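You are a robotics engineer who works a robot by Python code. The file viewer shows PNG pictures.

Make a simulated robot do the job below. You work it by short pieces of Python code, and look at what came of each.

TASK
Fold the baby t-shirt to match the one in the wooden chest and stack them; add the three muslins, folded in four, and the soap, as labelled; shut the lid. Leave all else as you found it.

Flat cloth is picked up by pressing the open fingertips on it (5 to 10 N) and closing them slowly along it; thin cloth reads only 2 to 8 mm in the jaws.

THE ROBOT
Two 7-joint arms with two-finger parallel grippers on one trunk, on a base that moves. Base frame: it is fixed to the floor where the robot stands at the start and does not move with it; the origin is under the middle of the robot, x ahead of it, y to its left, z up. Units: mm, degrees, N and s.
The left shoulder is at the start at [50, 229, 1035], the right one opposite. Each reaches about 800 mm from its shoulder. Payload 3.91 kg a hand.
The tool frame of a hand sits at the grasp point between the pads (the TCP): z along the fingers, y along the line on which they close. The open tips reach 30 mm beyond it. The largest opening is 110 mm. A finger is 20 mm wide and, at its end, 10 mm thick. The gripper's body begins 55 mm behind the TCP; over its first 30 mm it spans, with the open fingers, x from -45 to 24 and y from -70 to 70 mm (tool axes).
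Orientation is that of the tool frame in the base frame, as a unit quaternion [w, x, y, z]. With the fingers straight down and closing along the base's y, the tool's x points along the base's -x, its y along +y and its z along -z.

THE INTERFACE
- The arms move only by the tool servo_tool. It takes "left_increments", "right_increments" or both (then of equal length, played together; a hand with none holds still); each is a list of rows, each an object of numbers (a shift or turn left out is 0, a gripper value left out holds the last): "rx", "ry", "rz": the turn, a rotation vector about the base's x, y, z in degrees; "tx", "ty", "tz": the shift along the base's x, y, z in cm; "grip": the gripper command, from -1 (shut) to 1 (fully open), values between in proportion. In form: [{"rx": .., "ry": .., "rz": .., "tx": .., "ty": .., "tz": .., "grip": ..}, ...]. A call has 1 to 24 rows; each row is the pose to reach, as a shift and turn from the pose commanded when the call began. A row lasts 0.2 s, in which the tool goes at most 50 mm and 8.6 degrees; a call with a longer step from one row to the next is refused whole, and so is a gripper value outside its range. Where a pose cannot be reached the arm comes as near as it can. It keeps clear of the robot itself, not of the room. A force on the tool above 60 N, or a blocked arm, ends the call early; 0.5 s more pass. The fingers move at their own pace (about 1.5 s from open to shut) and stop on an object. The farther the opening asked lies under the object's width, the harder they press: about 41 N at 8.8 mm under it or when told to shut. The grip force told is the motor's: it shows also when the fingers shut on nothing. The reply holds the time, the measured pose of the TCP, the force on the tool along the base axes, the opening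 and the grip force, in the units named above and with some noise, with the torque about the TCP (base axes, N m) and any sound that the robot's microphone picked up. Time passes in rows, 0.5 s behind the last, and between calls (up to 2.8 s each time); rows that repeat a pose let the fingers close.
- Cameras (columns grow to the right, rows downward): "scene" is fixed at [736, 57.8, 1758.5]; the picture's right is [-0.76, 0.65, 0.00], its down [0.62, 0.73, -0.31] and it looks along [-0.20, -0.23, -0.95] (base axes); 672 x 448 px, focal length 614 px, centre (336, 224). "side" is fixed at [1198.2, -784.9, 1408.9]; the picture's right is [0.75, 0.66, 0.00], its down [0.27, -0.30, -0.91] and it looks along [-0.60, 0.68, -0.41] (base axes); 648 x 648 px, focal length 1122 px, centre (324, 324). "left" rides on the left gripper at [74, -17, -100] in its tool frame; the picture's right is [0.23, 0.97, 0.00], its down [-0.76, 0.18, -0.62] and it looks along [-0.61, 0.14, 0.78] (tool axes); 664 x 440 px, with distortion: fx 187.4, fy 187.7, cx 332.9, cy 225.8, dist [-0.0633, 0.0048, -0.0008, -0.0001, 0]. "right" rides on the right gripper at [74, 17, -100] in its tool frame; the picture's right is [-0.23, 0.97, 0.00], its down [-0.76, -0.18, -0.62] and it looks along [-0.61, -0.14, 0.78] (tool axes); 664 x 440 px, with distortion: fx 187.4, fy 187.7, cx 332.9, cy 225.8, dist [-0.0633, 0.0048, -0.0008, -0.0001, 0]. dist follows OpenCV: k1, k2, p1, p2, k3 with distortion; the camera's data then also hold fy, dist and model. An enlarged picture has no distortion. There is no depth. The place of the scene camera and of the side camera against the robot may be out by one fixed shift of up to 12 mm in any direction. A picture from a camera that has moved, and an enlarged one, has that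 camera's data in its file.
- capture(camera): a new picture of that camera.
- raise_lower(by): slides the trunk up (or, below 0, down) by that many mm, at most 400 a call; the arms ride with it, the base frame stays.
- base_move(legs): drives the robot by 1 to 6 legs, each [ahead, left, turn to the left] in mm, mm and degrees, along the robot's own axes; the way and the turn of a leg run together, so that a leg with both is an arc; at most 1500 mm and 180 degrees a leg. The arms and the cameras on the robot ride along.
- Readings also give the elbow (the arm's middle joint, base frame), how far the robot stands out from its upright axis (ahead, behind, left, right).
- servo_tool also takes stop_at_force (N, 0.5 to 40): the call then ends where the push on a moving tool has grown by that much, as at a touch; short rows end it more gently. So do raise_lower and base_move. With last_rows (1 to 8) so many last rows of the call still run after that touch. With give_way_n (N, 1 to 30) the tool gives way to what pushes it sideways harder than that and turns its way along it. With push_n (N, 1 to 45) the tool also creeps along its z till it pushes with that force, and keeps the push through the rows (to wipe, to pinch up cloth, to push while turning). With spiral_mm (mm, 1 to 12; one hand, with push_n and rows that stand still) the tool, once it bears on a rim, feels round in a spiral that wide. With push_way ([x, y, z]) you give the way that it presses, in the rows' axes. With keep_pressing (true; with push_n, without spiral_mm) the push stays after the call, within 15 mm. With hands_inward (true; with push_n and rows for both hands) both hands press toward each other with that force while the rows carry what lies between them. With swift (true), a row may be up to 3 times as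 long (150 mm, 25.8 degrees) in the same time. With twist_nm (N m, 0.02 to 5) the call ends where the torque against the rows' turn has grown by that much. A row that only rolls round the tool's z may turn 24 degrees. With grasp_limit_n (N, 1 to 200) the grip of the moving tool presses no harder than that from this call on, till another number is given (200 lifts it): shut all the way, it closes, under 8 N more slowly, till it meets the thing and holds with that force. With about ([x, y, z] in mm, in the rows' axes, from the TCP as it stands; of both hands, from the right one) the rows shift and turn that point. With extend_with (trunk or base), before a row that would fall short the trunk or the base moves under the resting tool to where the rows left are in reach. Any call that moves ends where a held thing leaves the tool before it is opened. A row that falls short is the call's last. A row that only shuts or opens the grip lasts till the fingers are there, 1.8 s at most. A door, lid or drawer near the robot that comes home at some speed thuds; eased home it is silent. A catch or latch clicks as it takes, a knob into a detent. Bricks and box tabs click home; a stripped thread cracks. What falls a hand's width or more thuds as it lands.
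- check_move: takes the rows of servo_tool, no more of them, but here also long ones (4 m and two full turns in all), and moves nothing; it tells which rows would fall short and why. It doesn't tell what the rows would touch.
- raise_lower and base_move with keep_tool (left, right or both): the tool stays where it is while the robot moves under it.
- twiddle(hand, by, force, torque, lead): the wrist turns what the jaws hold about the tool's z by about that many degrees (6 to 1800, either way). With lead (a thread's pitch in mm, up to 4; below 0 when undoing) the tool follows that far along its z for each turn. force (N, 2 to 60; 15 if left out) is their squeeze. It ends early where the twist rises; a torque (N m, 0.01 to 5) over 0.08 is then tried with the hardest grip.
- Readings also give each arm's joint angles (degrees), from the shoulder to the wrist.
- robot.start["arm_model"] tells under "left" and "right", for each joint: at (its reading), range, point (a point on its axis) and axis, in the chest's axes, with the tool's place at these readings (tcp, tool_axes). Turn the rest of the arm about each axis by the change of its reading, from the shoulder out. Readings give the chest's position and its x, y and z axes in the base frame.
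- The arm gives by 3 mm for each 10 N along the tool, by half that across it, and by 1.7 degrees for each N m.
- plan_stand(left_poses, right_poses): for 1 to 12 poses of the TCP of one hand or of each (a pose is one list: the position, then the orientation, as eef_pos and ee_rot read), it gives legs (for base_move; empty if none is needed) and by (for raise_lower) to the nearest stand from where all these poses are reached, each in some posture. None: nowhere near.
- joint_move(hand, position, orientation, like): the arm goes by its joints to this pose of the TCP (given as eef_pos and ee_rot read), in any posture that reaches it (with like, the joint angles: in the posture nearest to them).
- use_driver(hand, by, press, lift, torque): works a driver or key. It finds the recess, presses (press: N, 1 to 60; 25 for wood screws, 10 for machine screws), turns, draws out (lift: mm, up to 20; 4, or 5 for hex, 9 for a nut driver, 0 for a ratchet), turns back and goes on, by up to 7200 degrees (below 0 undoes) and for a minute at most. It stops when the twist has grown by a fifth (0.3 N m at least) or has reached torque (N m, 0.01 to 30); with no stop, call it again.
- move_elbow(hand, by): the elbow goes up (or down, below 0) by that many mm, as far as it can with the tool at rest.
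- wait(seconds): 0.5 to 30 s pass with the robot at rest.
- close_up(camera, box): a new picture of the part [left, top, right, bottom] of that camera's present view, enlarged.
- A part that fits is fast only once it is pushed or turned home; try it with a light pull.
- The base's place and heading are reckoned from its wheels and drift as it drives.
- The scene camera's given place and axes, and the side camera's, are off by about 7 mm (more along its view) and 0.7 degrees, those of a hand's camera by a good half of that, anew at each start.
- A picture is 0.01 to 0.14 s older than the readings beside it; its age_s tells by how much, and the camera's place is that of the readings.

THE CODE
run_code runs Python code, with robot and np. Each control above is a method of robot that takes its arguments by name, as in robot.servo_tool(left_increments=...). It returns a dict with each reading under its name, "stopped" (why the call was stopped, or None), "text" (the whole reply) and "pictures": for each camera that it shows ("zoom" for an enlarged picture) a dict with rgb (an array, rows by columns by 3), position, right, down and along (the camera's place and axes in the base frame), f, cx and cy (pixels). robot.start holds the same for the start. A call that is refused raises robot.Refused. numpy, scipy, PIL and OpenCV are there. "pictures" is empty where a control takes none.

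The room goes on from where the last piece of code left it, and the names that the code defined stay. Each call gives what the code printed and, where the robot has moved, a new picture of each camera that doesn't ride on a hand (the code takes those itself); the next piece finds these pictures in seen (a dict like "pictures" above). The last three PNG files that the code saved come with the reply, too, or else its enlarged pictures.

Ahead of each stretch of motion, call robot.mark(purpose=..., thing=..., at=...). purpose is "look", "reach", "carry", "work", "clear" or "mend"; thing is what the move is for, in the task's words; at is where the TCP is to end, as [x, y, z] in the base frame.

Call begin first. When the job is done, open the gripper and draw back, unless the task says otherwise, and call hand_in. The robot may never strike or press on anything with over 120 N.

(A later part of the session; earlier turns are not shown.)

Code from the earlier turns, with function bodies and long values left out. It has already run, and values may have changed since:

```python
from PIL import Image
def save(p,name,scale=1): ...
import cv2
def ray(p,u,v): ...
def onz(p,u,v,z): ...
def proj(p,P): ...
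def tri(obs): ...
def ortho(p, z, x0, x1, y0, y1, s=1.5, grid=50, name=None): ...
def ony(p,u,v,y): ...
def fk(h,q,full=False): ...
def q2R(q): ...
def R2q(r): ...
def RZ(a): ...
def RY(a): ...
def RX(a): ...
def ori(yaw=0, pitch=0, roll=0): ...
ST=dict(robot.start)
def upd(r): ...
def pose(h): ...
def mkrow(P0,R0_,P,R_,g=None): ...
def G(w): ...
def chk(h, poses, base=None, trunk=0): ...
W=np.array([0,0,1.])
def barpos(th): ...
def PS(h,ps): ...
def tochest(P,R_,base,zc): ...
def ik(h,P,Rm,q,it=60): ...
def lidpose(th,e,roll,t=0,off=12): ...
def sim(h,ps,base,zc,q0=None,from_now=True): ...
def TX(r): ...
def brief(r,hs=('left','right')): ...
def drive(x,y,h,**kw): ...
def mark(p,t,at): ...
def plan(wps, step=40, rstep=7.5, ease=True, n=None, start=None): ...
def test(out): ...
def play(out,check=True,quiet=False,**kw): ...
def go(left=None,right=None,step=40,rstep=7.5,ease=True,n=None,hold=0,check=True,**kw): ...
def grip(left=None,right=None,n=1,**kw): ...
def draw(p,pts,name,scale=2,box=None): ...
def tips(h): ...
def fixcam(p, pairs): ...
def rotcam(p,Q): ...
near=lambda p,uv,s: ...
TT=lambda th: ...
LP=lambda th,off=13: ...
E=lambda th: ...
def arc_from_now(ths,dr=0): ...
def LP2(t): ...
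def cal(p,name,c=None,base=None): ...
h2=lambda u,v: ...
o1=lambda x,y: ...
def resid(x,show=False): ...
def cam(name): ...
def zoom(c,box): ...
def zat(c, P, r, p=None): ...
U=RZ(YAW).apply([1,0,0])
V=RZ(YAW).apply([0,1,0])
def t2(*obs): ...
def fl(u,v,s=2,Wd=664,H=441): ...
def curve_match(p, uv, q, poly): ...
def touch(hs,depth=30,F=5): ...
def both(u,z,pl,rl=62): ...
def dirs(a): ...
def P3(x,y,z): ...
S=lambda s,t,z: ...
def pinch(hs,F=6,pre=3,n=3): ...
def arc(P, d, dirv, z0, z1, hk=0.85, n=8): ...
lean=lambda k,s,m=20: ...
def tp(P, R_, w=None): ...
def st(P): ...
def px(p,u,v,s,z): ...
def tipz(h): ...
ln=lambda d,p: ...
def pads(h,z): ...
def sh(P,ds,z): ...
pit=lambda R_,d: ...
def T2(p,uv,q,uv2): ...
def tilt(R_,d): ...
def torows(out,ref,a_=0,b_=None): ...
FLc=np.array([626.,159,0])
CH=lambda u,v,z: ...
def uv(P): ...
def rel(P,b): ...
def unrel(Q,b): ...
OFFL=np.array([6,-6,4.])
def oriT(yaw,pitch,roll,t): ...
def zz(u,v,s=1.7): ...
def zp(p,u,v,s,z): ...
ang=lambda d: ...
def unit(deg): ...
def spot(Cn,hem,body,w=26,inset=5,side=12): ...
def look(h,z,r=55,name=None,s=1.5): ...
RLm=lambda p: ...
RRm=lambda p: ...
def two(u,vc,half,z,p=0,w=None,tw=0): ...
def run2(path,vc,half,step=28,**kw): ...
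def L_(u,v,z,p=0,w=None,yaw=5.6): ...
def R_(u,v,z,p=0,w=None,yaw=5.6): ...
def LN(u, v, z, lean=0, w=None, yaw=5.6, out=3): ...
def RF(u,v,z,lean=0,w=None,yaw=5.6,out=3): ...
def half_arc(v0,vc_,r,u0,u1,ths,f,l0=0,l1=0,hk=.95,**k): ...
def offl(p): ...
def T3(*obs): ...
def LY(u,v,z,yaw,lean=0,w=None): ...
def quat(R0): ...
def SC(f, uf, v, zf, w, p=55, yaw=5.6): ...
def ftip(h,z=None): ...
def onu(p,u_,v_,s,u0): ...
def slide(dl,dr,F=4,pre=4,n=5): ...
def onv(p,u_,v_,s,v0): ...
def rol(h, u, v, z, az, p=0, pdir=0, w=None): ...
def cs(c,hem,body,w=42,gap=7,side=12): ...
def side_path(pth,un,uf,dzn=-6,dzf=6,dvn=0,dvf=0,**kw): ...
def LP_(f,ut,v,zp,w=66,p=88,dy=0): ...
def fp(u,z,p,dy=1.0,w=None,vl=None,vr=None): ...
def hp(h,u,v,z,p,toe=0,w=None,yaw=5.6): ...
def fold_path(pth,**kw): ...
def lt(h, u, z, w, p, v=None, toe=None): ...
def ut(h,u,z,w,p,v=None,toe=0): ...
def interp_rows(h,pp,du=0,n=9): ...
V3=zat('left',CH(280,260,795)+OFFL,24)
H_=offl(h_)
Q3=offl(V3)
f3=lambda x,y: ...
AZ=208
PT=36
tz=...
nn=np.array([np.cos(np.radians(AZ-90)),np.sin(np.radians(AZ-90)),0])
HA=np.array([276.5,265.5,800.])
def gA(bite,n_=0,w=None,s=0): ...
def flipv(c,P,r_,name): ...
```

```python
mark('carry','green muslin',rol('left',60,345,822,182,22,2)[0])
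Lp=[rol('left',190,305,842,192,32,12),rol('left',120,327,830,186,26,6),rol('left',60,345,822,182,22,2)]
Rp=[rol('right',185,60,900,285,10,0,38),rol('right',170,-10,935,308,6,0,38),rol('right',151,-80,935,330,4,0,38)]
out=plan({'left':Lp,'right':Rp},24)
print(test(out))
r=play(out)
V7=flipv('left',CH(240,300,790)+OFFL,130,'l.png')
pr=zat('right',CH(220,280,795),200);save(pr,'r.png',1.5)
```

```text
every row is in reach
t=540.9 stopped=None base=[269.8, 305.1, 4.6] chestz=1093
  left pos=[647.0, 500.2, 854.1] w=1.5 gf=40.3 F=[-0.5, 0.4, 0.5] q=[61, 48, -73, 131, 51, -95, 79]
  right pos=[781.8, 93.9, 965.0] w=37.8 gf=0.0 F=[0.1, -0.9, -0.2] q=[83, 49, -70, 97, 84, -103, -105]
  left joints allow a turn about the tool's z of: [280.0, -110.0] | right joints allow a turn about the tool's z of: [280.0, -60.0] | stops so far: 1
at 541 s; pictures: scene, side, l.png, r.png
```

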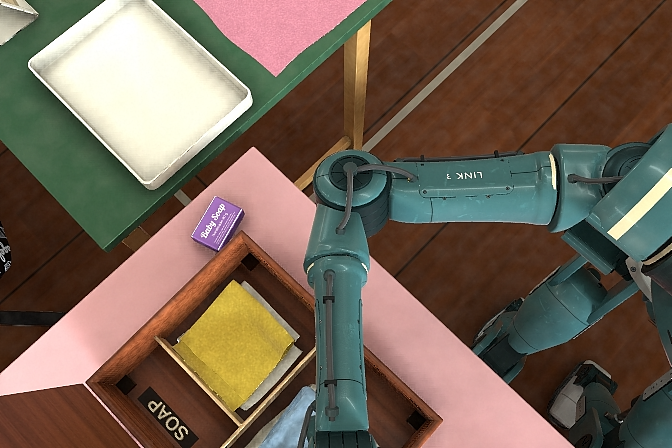

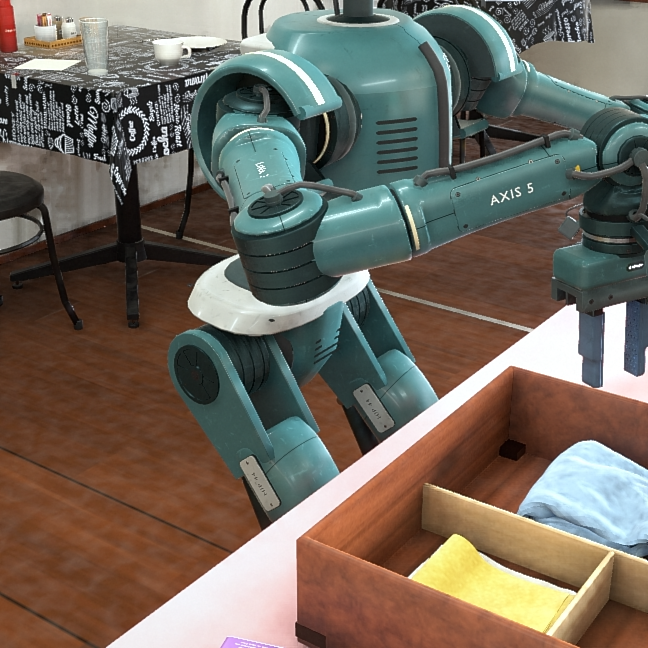

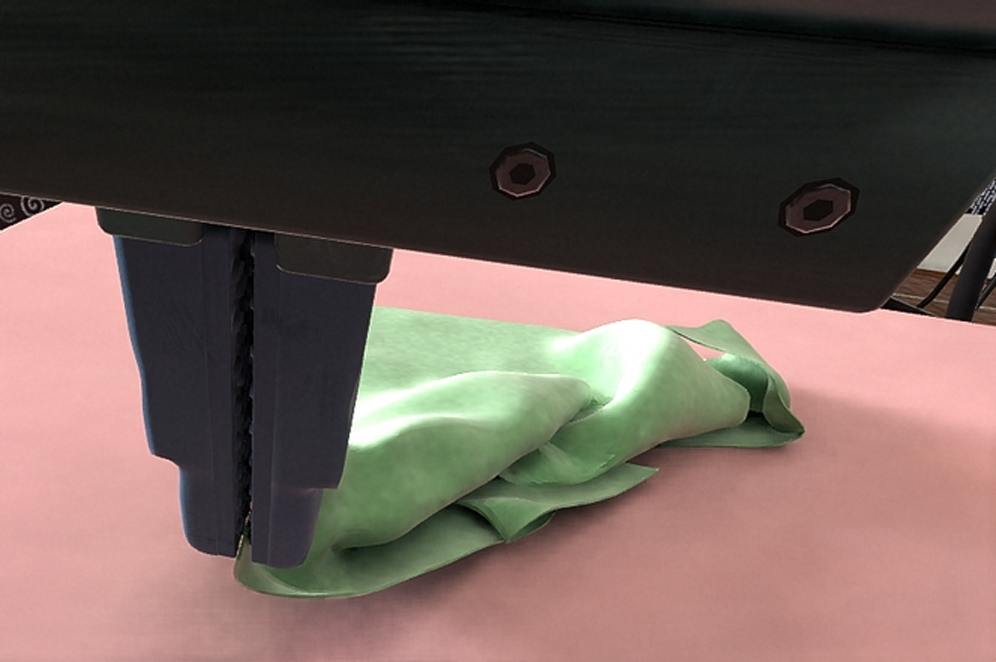

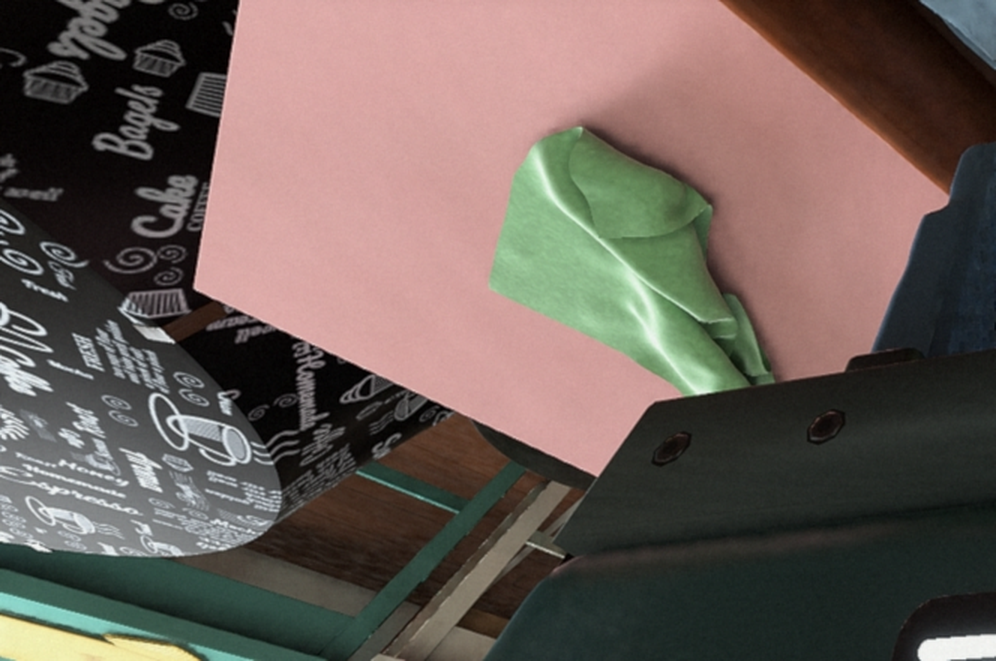

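```python
for q in [(490,287),(620,352),(513,178),(582,127)]: print(uv(px(pr,*q,1.5,781)))
S1=CH(-392,292,0);bs=(S1[0],S1[1],35.6)
print([(round(a_,1),round(b_),np.round(c_).astype(int).tolist()) for a_,b_,c_ in sim('left',[rol('left',u,v,822,182,p,2)[:2] for u,v,p in [(60,345,22),(0,352,16),(-75,360,10)]],bs,1093)])
print([(round(a_,1),round(b_),np.round(c_).astype(int).tolist()) for a_,b_,c_ in sim('right',[rol('right',u,v,z_,360,0,0)[:2] for u,v,z_ in [(165,300,900),(165,345,783)]],bs,1093)])
mark('reach','green muslin',CH(165,345,830))
r=drive(S1[0],S1[1],35.6,keep_tool='left')
print('base',uv(list(ST['robot x, y, heading'][:2])+[0]),uv(tipz('left')-OFFL-30*W),uv(tipz('right')-30*W))
pr=cam('right');save(pr,'r.png',1.5)
```

```text
(304, 363, 781)
(214, 356, 781)
(320, 249, 781)
(303, 180, 781)
[(np.float64(0.0), 12, [77, -11, -89, 82, 57, -82, 66]), (np.float64(0.0), 17, [78, -6, -90, 94, 63, -87, 72]), (np.float64(0.0), 21, [79, -2, -91, 107, 69, -91, 80])]
[(np.float64(0.0), 21, [91, 52, -87, 96, 91, -94, -107]), (np.float64(0.0), 34, [80, 43, -92, 88, 83, -81, -105])]
t=545.8 stopped=None base=[207.5, 408.4, 35.2] chestz=1093
  left pos=[649.5, 494.9, 853.4] w=1.5 gf=40.8 F=[-0.6, 0.1, 0.4] q=[70, -12, -82, 81, 49, -88, 61]
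  right pos=[757.2, 487.5, 965.0] w=37.8 gf=0.1 F=[0.4, -0.9, -0.3] q=[83, 49, -70, 97, 84, -103, -105]
  stops so far: 1
base (-392, 289, 0) (62, 339, 822) (164, 315, 935)
at 546 s; pictures: scene, side, r.png
```

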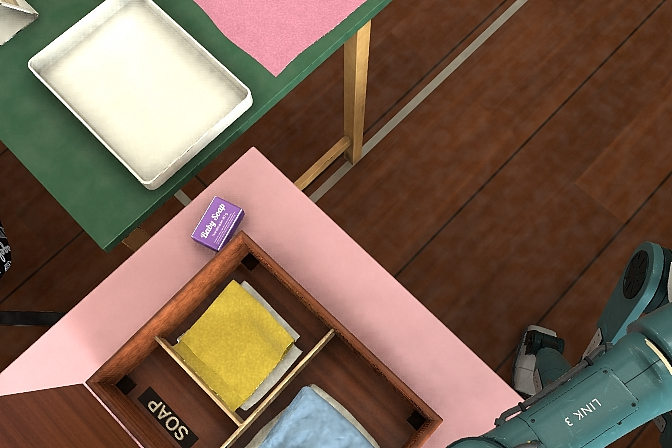

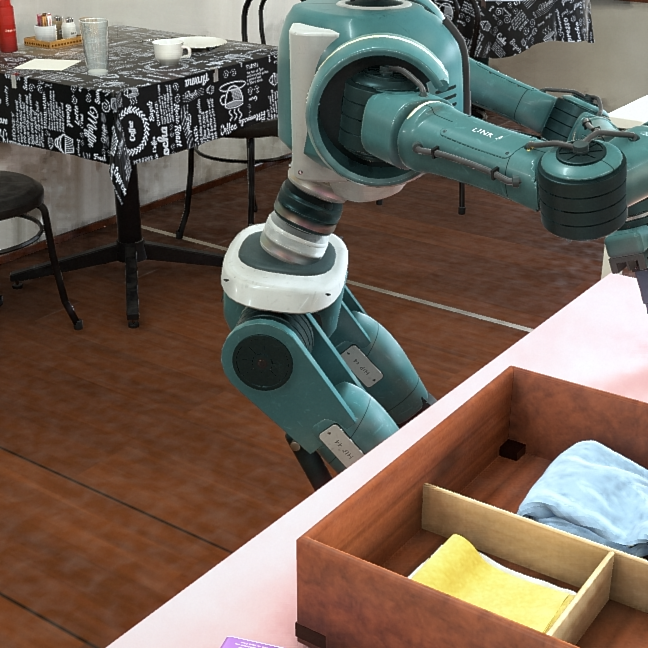

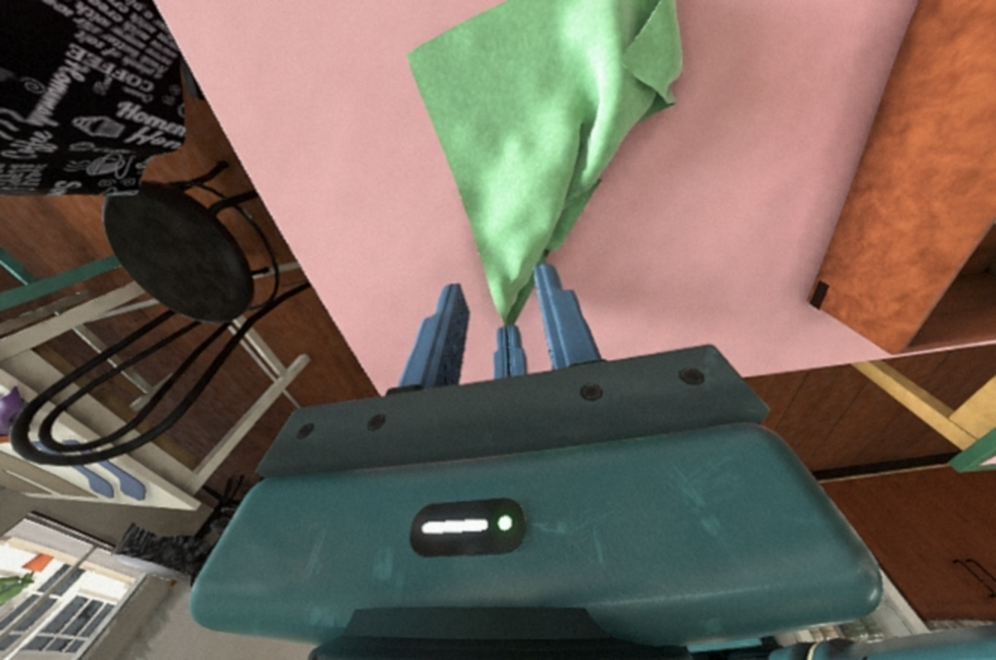

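```python
pz=zat('right',CH(290,345,780),55);save(pz,'r.png',1.5)
for q in [(410,52),(440,130),(465,200),(490,280),(505,2)]: print(uv(px(pr,*q,1.5,780.5)))
base=ST['robot x, y, heading']
print([(round(a_,1),round(b_),np.round(c_).astype(int).tolist()) for a_,b_,c_ in sim('right',[rol('right',u,v,z_,365,0,0)[:2] for u,v,z_ in [(250,340,850),(294,350,783)]],base,1093)])
```

```text
(305, 366, 780)
(250, 359, 780)
(191, 354, 780)
(106, 350, 780)
(316, 288, 780)
[(np.float64(0.0), 25, [85, 37, -86, 65, 86, -90, -127]), (np.float64(0.0), 32, [80, 25, -86, 40, 85, -83, -140])]
at 546 s; pictures: r.png
```

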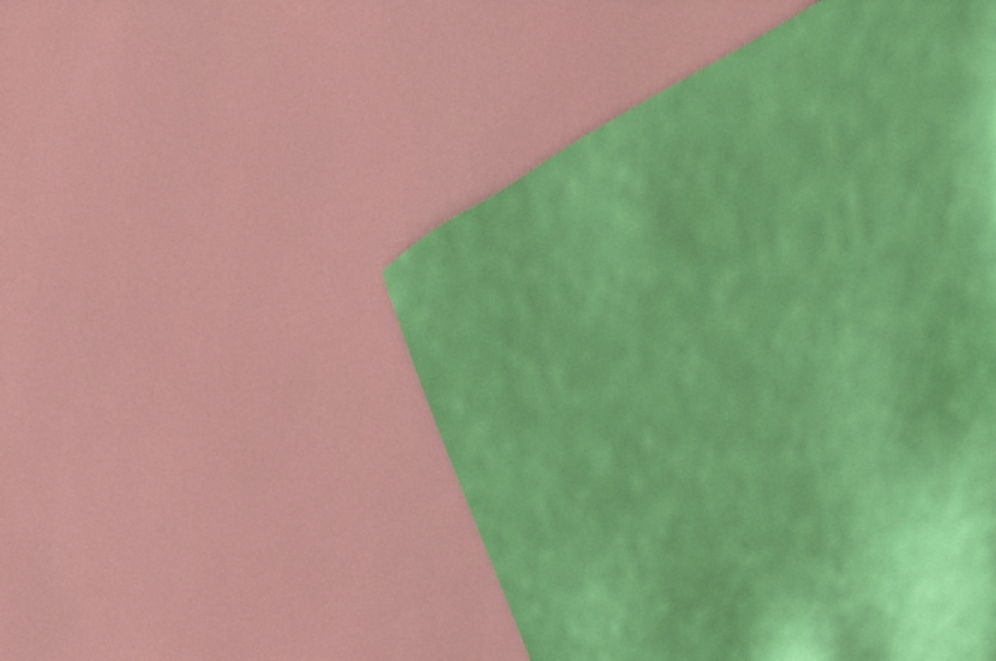

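```python
def uvf(P): d_=np.array(P)-FLc;return np.array([d_@U,d_@V])
c0=uvf(px(pz,384,271,1.5,780.5));c1=uvf(px(pz,530,660,1.5,780.5));c2=uvf(px(pz,815,2,1.5,780.5))
ang=lambda d_:np.degrees(np.arctan2(d_[1],d_[0]))%360
print(c0,ang(c1-c0),ang(c2-c0))
hem=ang(c1-c0);PC=cs(c0,hem,hem+90,38,7,12);print(PC)
mark('reach','green muslin',CH(PC[0],PC[1],812))
r=go(right=[rol('right',250,342,865,hem+178,0,0,38),rol('right',PC[0],PC[1],805,hem+180,0,0,38)],step=30)
pr=look('right',780,45)
```

```text
[304.13491698 368.94980491] 186.13718478582646 278.2295780466689
[293.4866042  355.73566722]
t=547.7 stopped=None base=[207.6, 408.5, 35.2] chestz=1093
  right pos=[883.2, 541.3, 834.8] w=37.8 gf=0.0 F=[0.6, -1.1, -0.5] q=[78, 25, -75, 41, 75, -89, -142]
  right joints allow a turn about the tool's z of: [320.0, -30.0] | stops so far: 1
at 548 s; pictures: scene, side, r.png
```

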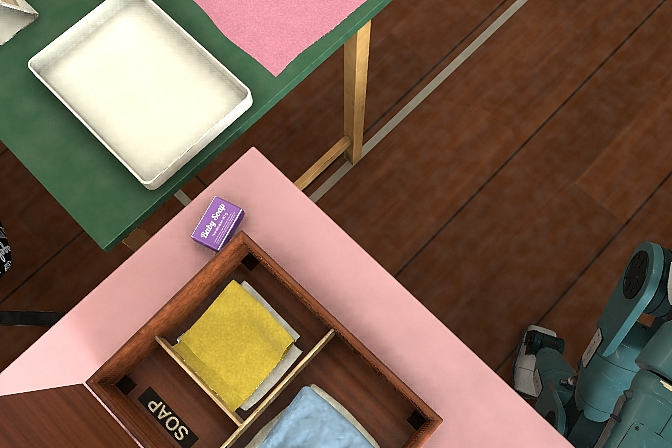

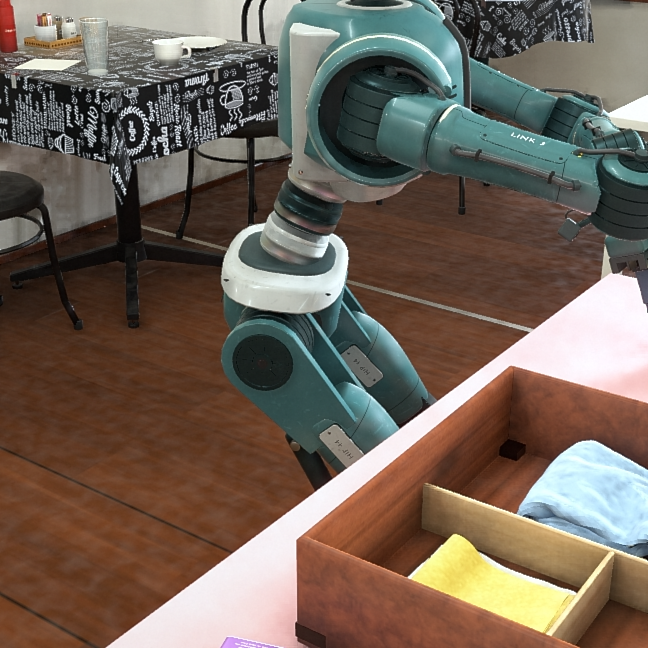

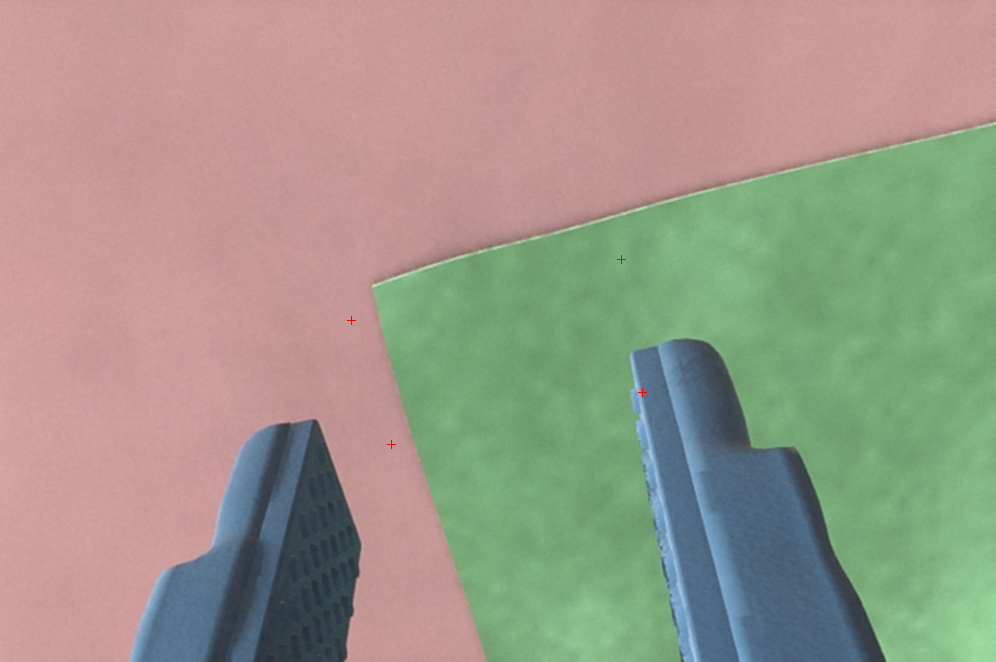

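```python
c0=uvf(px(pr,373,286,1.5,780.5));c1=uvf(px(pr,487,660,1.5,780.5));hem=ang(c1-c0)
PC=cs(c0,hem,hem+90,38,7,12);print(c0,hem,PC)
r=go(right=[rol('right',PC[0],PC[1],785,hem+180,0,0,38)],step=12)
r=pinch(['right'],F=7)
print(uv(tipz('right')-30*W))
pr=look('right',780,40)
```

```text
[305.54648308 371.16120046] 186.5530450497524 [294.99435987 357.87012467]
t=548.5 stopped=None base=[207.6, 408.5, 35.2] chestz=1093
  right pos=[885.0, 544.1, 815.2] w=37.8 gf=0.0 F=[0.5, -1.0, -0.3] q=[76, 24, -74, 39, 74, -86, -143]
  right joints allow a turn about the tool's z of: [320.0, -30.0] | stops so far: 1
t=551.4 stopped=None base=[207.6, 408.5, 35.2] chestz=1093
  right pos=[886.0, 543.8, 810.1] w=1.9 gf=41.2 F=[0.8, -2.9, 8.3] q=[76, 23, -74, 38, 74, -86, -143]
  right joints allow a turn about the tool's z of: [320.0, -30.0] | stops so far: 1
(296, 358, 780)
at 551 s; pictures: scene, side, r.png
```

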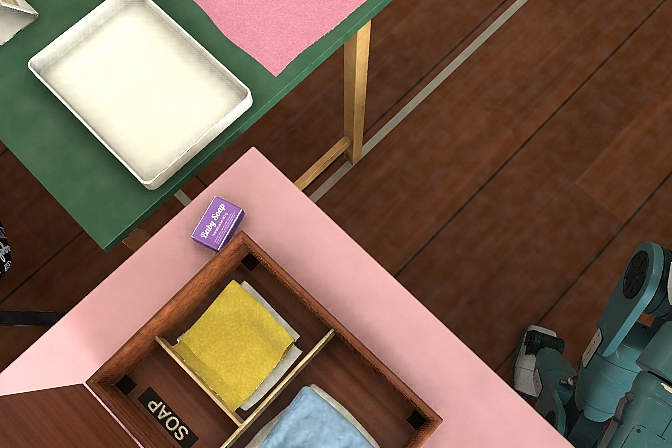

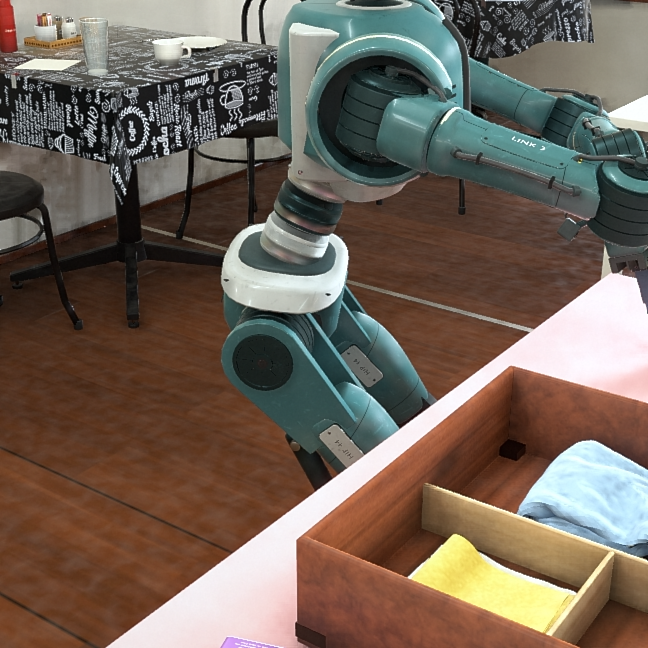

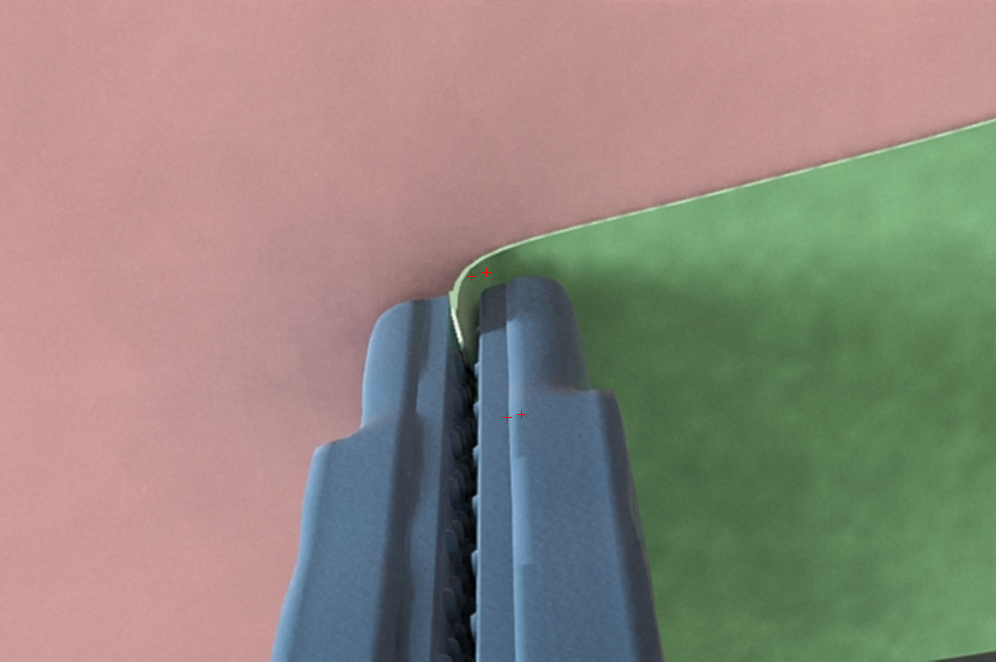

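```python
UN,UF=-80,159
base=ST['robot x, y, heading']
def sp(v,z,p,du=0,dl=13,dr=-9): return rol('left',UN+du,v,z+dl,180,p,30),rol('right',UF+du,v,z+dr,360,p,30)
pth=[(400,960,12,90),(480,1030,15,35),(570,1066,16,0),(607,1035,14,0),(608,990,12,0)]
for k,h in enumerate(('left','right')):
    print(h,[(round(a_,1),round(b_)) for a_,b_,c_ in sim(h,[sp(*q)[k][:2] for q in pth+[(352,893,5,0),(506,792,5,0)]],base,1183)])
mark('work','green muslin',sp(570,1066,16)[1][0])
r=brief(robot.raise_lower(by=90))
ws=[sp(*q) for q in pth[:3]]
r=go(left=[w[0] for w in ws],right=[w[1] for w in ws],step=30)
save(cam('left'),'l.png',1.5);save(cam('right'),'r.png',1.5)
```

```text
left [(np.float64(0.0), 19), (np.float64(0.0), 20), (np.float64(0.0), 20), (np.float64(0.0), 24), (np.float64(0.0), 28), (np.float64(0.0), 18), (np.float64(0.0), 38)]
right [(np.float64(0.0), 31), (np.float64(0.0), 25), (np.float64(0.0), 25), (np.float64(0.0), 20), (np.float64(0.0), 18), (np.float64(0.0), 34), (np.float64(0.0), 33)]
t=553.1 stopped=None base=[207.6, 408.5, 35.2] chestz=1182
  left pos=[650.1, 494.9, 942.0] w=1.5 gf=41.0 F=[-0.7, 0.1, 0.0] q=[70, -12, -82, 81, 49, -88, 61]
  right pos=[885.1, 544.2, 894.3] w=1.9 gf=40.8 F=[0.5, -1.3, -0.3] q=[76, 23, -75, 38, 74, -85, -143]
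  stops so far: 1
t=556.3 stopped=None base=[207.6, 408.4, 35.2] chestz=1182
  left pos=[489.9, 707.5, 1113.1] w=1.5 gf=41.0 F=[-0.7, 0.2, 0.0] q=[101, 31, -80, 117, 90, -99, 55]
  right pos=[721.7, 737.1, 1086.9] w=1.9 gf=40.7 F=[0.6, -1.2, 0.1] q=[90, 6, -72, 59, 68, -96, -101]
  left joints allow a turn about the tool's z of: [220.0, -110.0] | right joints allow a turn about the tool's z of: [300.0, -70.0] | stops so far: 1
at 557 s; pictures: scene, side, l.png, r.png
```

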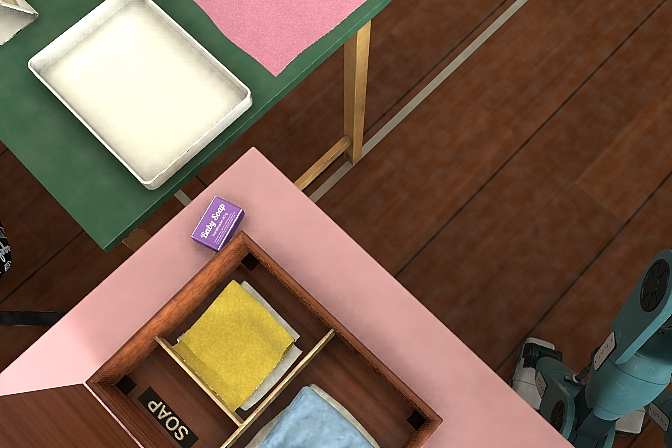

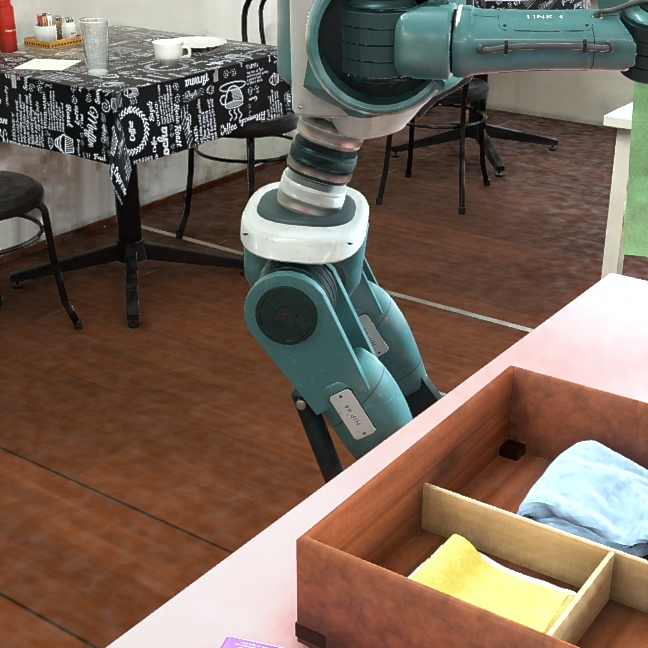

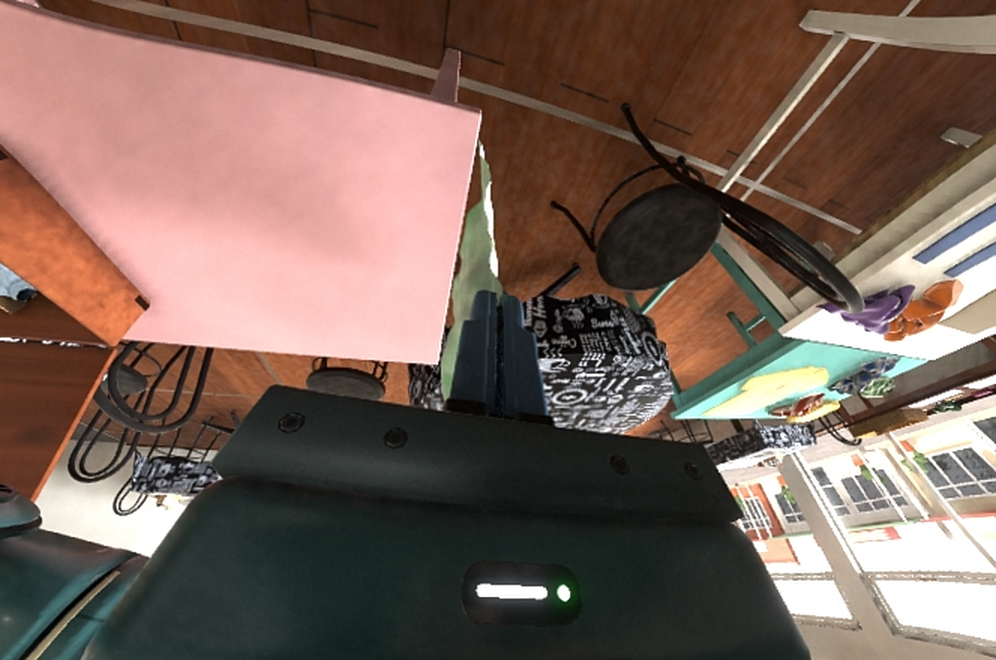

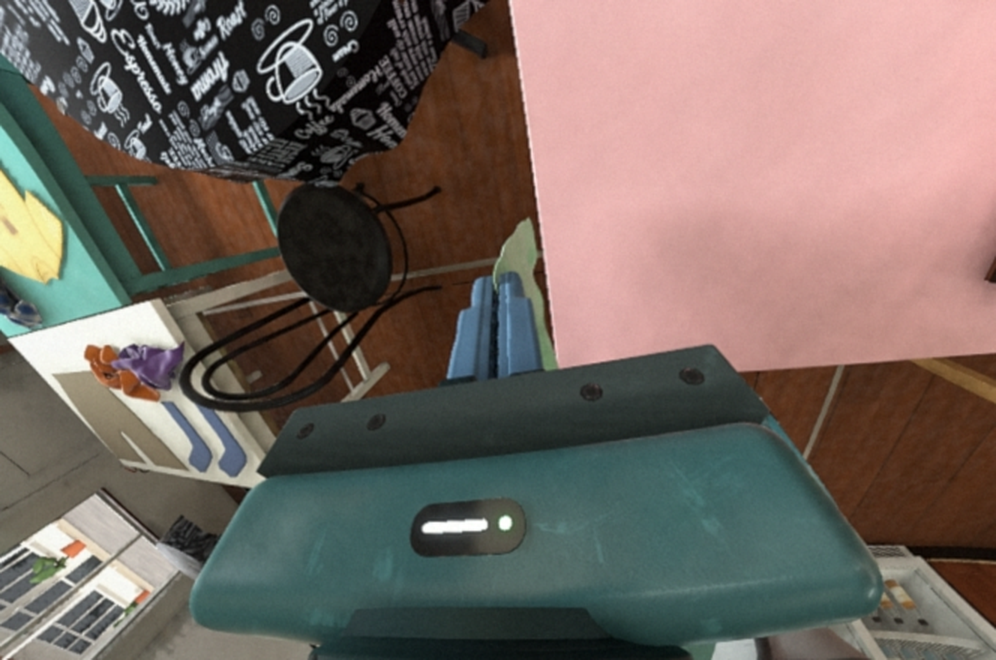

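```python
pl=cam('left');pr=cam('right');PL=offl(pl)
for q in [(481,112),(440,362),(461,230),(250,61)]: print('L',uv(px(PL,*q,1.5,780)))
for q in [(510,0),(535,190),(558,360),(800,367)]: print('R',uv(px(pr,*q,1.5,780)))
a=zat('left',CH(-60,570,830)+OFFL,70);save(a,'l.png',1.5)
b=zat('right',CH(150,570,830),70);save(b,'r.png',1.5)
z=zoom('side',[560,60,648,300]);save(z,'s.png',1.3)
print(uv(tipz('left')-OFFL-30*W),uv(tipz('right')-30*W))
```

```text
L (-97, 572, 780)
L (442, 565, 780)
L (60, 570, 780)
L (-99, 330, 780)
R (414, 561, 780)
R (213, 566, 780)
R (-50, 567, 780)
R (-100, 198, 780)
(-80, 570, 1080) (159, 570, 1058)
at 558 s; pictures: l.png, r.png, s.png
```

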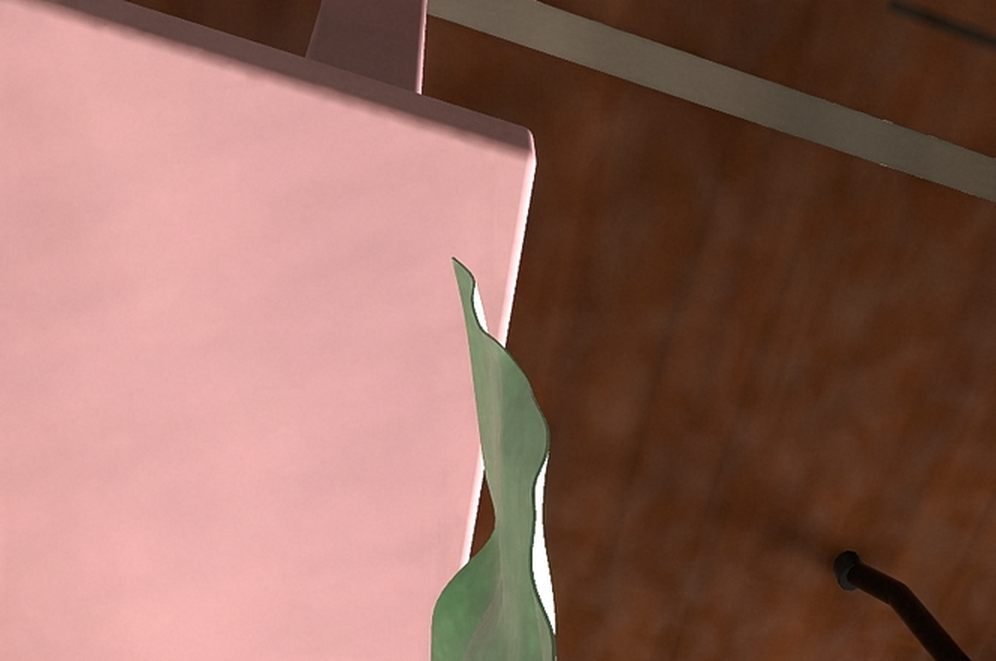

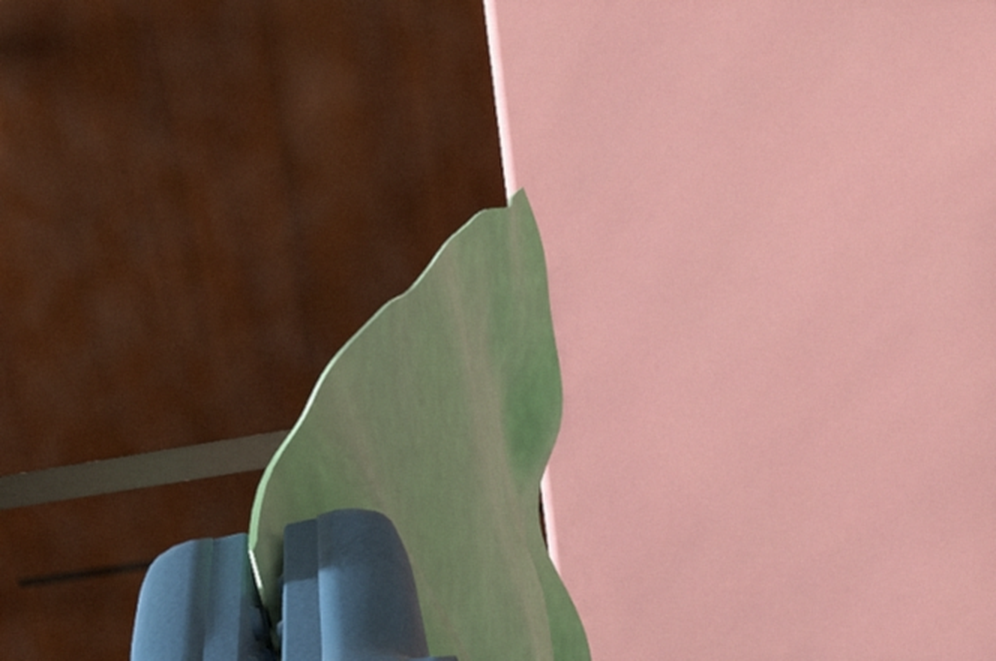

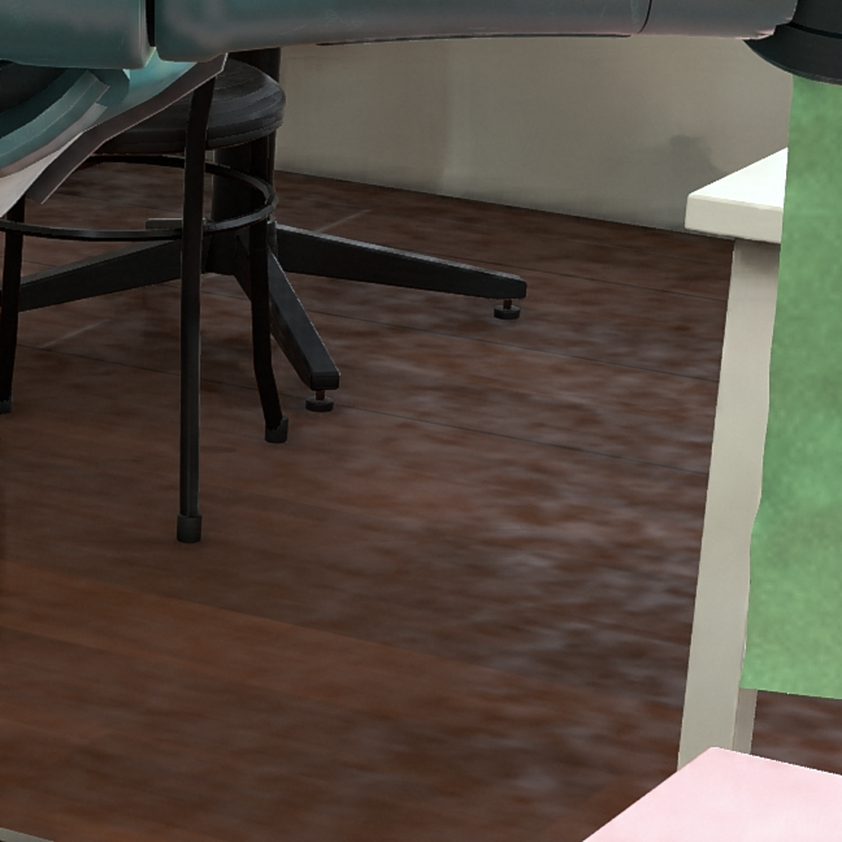

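```python
print(onv(z,741,688,1.3,560),uv(px(z,712,748,1.3,780)))
def side(pth,**kw):
    ws=[sp(*q) for q in pth]
    return go(left=[w[0] for w in ws],right=[w[1] for w in ws],**kw)
mark('work','green muslin',sp(352,893,5)[1][0])
r=side([(606,1035,14),(608,987,12)],step=26)
r=side([(560,976,10),(490,948,8),(420,918,6),(352,893,5)],step=28)
pl=cam('left');pr=cam('right');save(pl,'l.png',1.5);save(pr,'r.png',1.5)
```

```text
(-95, 560, 816) (-110, 575, 780)
t=559.1 stopped=None base=[207.6, 408.5, 35.2] chestz=1182
  left pos=[487.6, 747.0, 1032.9] w=1.5 gf=41.0 F=[-0.4, 0.2, 0.0] q=[92, 38, -85, 117, 82, -92, 49]
  right pos=[719.9, 775.9, 1006.8] w=1.9 gf=41.3 F=[0.4, -1.0, 0.0] q=[85, -4, -73, 41, 65, -88, -108]
  left joints allow a turn about the tool's z of: [220.0, -120.0] | right joints allow a turn about the tool's z of: [290.0, -60.0] | stops so far: 1
t=562.1 stopped=None base=[207.6, 408.5, 35.2] chestz=1183
  left pos=[515.7, 493.6, 940.6] w=1.5 gf=40.8 F=[-0.4, 0.4, 0.0] q=[82, -5, -94, 102, 77, -90, 78]
  right pos=[747.1, 523.2, 913.8] w=1.9 gf=41.2 F=[0.4, -1.0, -0.3] q=[68, 43, -73, 93, 71, -89, -103]
  left joints allow a turn about the tool's z of: [250.0, -100.0] | right joints allow a turn about the tool's z of: [290.0, -70.0] | stops so far: 1
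at 562 s; pictures: scene, side, l.png, r.png
```

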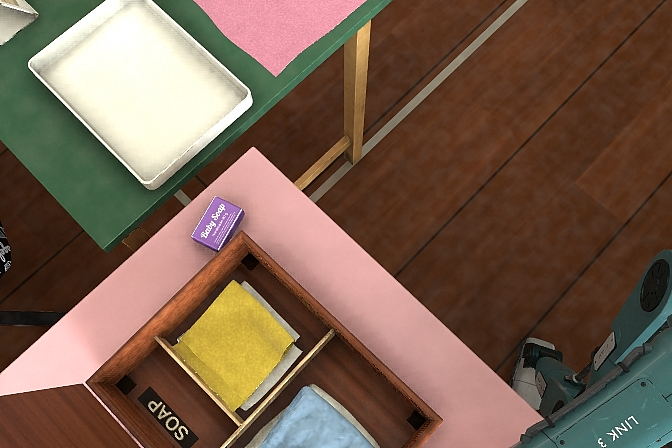

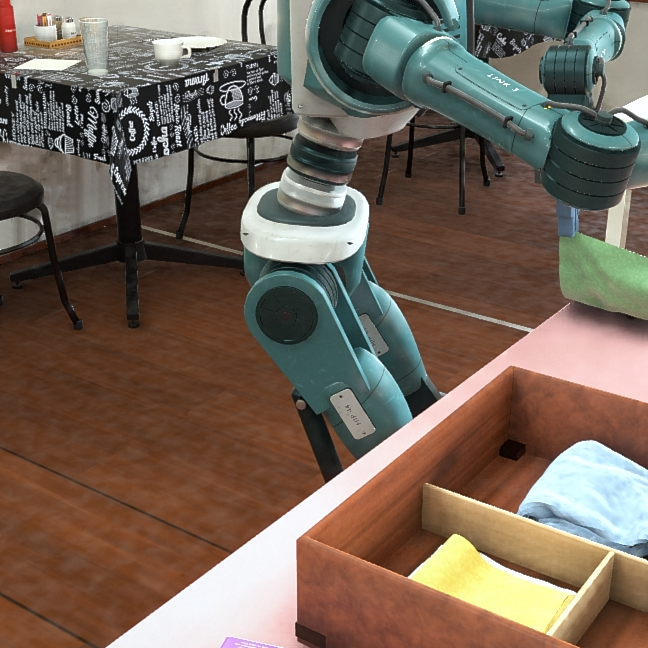

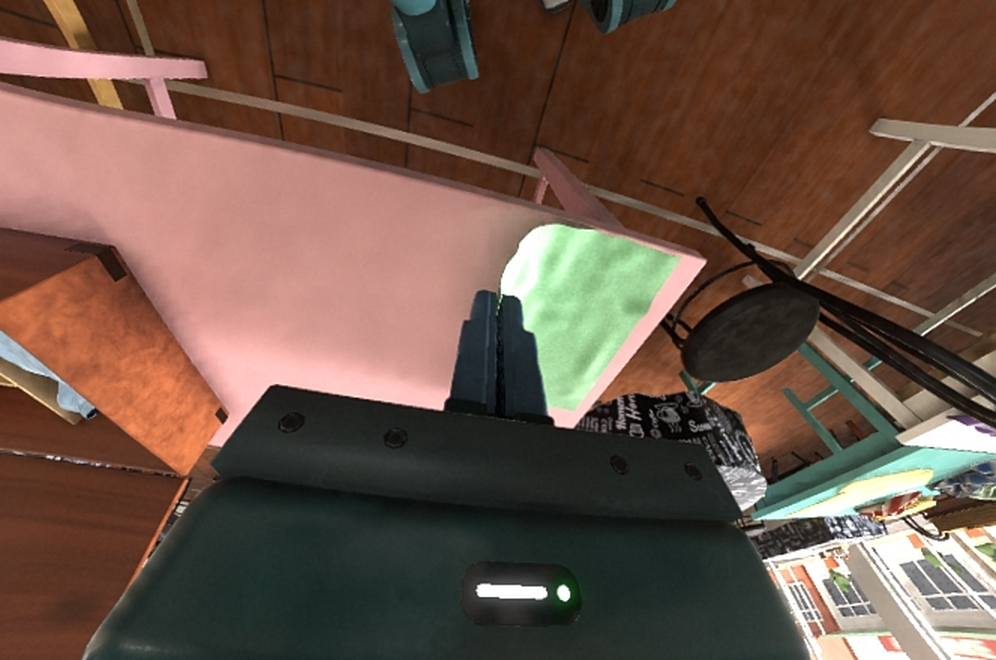

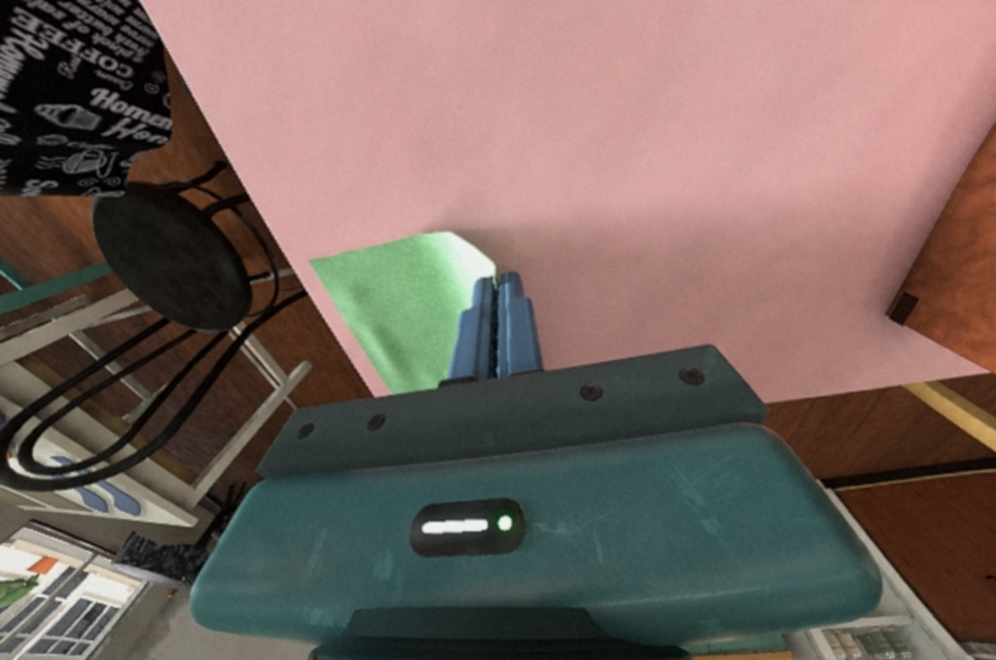

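```python
PL=offl(pl)
for q in [(681,256),(575,408),(705,260),(560,224)]: print('L',uv(px(PL,*q,1.5,780.5)))
for q in [(308,260),(388,393),(440,232)]: print('R',uv(px(pr,*q,1.5,780.5)))
a=zat('left',CH(-60,490,781)+OFFL,90);save(a,'l.png',1.5)
b=zat('right',CH(140,490,781),90);save(b,'r.png',1.5)
```

```text
L (-91, 536, 780)
L (169, 537, 780)
L (-94, 563, 780)
L (-92, 409, 780)
R (177, 541, 780)
R (-2, 544, 780)
R (173, 408, 780)
at 562 s; pictures: l.png, r.png
```

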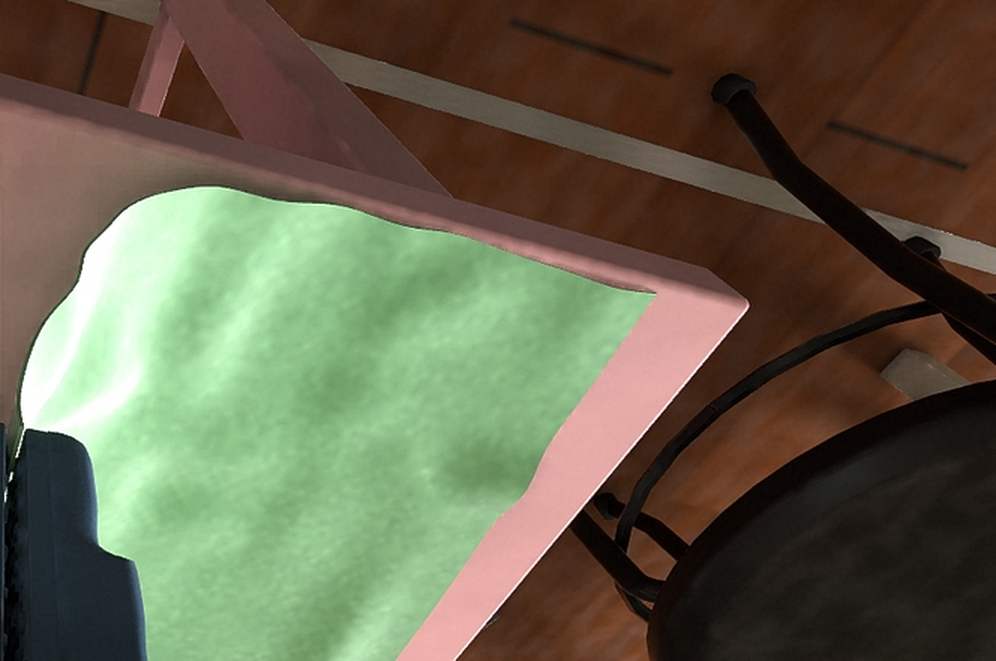

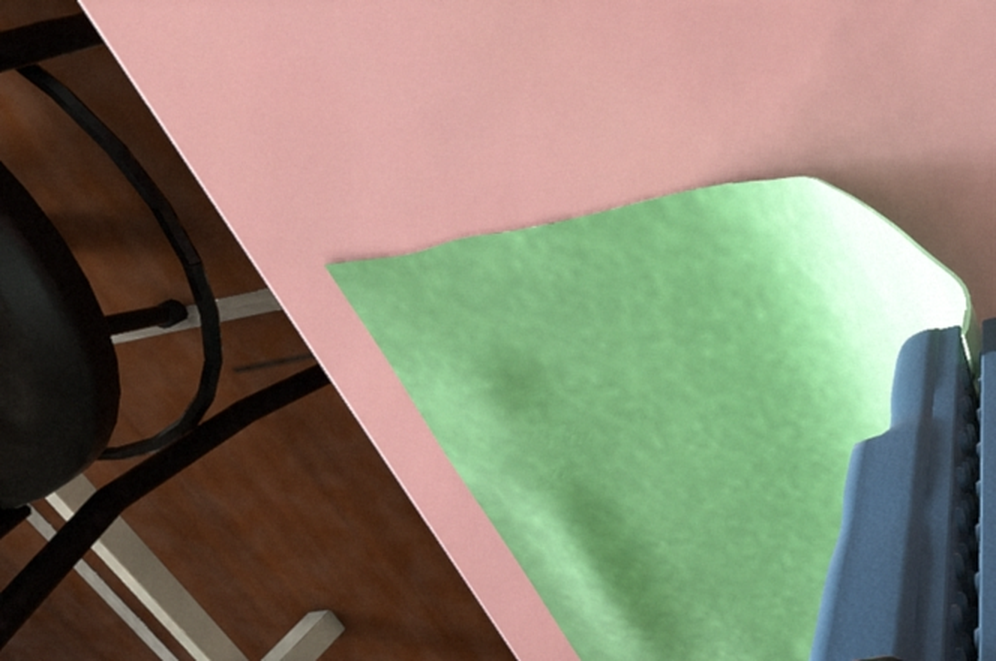

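```python
def ln(h,u,v,z,pu,pv,w=None):
    p=float(np.hypot(pu,pv));return rol(h,u,v,z,180 if h=='left' else 360,p,np.degrees(np.arctan2(pv,pu)),w)
Lp=[(-80,392,906,3,0),(-80,438,895,2,-6),(-80,482,865,1,-14),(-80,512,826,0,-22),(-80,521,802,0,-28)]
Rp=[(160,388,884,5,0),(161,428,875,6,-4),(162,468,850,7,-9),(162,495,819,8,-12),(162,503,801,9,-14)]
base=ST['robot x, y, heading']
print([(round(a_,1),round(b_)) for a_,b_,c_ in sim('left',[ln('left',*q)[:2] for q in Lp],base,1183)])
print([(round(a_,1),round(b_),round(c_[3])) for a_,b_,c_ in sim('right',[ln('right',*q)[:2] for q in Rp+[(162,512,790,9,-14),(162,545,815,12,-10)]],base,1183)])
out=plan({'left':[ln('left',*q) for q in Lp],'right':[ln('right',*q) for q in Rp]},24);print(test(out))
```

```text
[(np.float64(0.0), 26), (np.float64(0.0), 36), (np.float64(0.0), 37), (np.float64(0.0), 44), (np.float64(0.0), 49)]
[(np.float64(0.0), 29, 86), (np.float64(0.0), 27, 76), (np.float64(0.0), 27, 60), (np.float64(0.0), 25, 43), (np.float64(0.0), 19, 33), (np.float64(0.0), 13, 22), (np.float64(0.0), 11, 22)]
every row is in reach
at 562 s; pictures: scene, side
```

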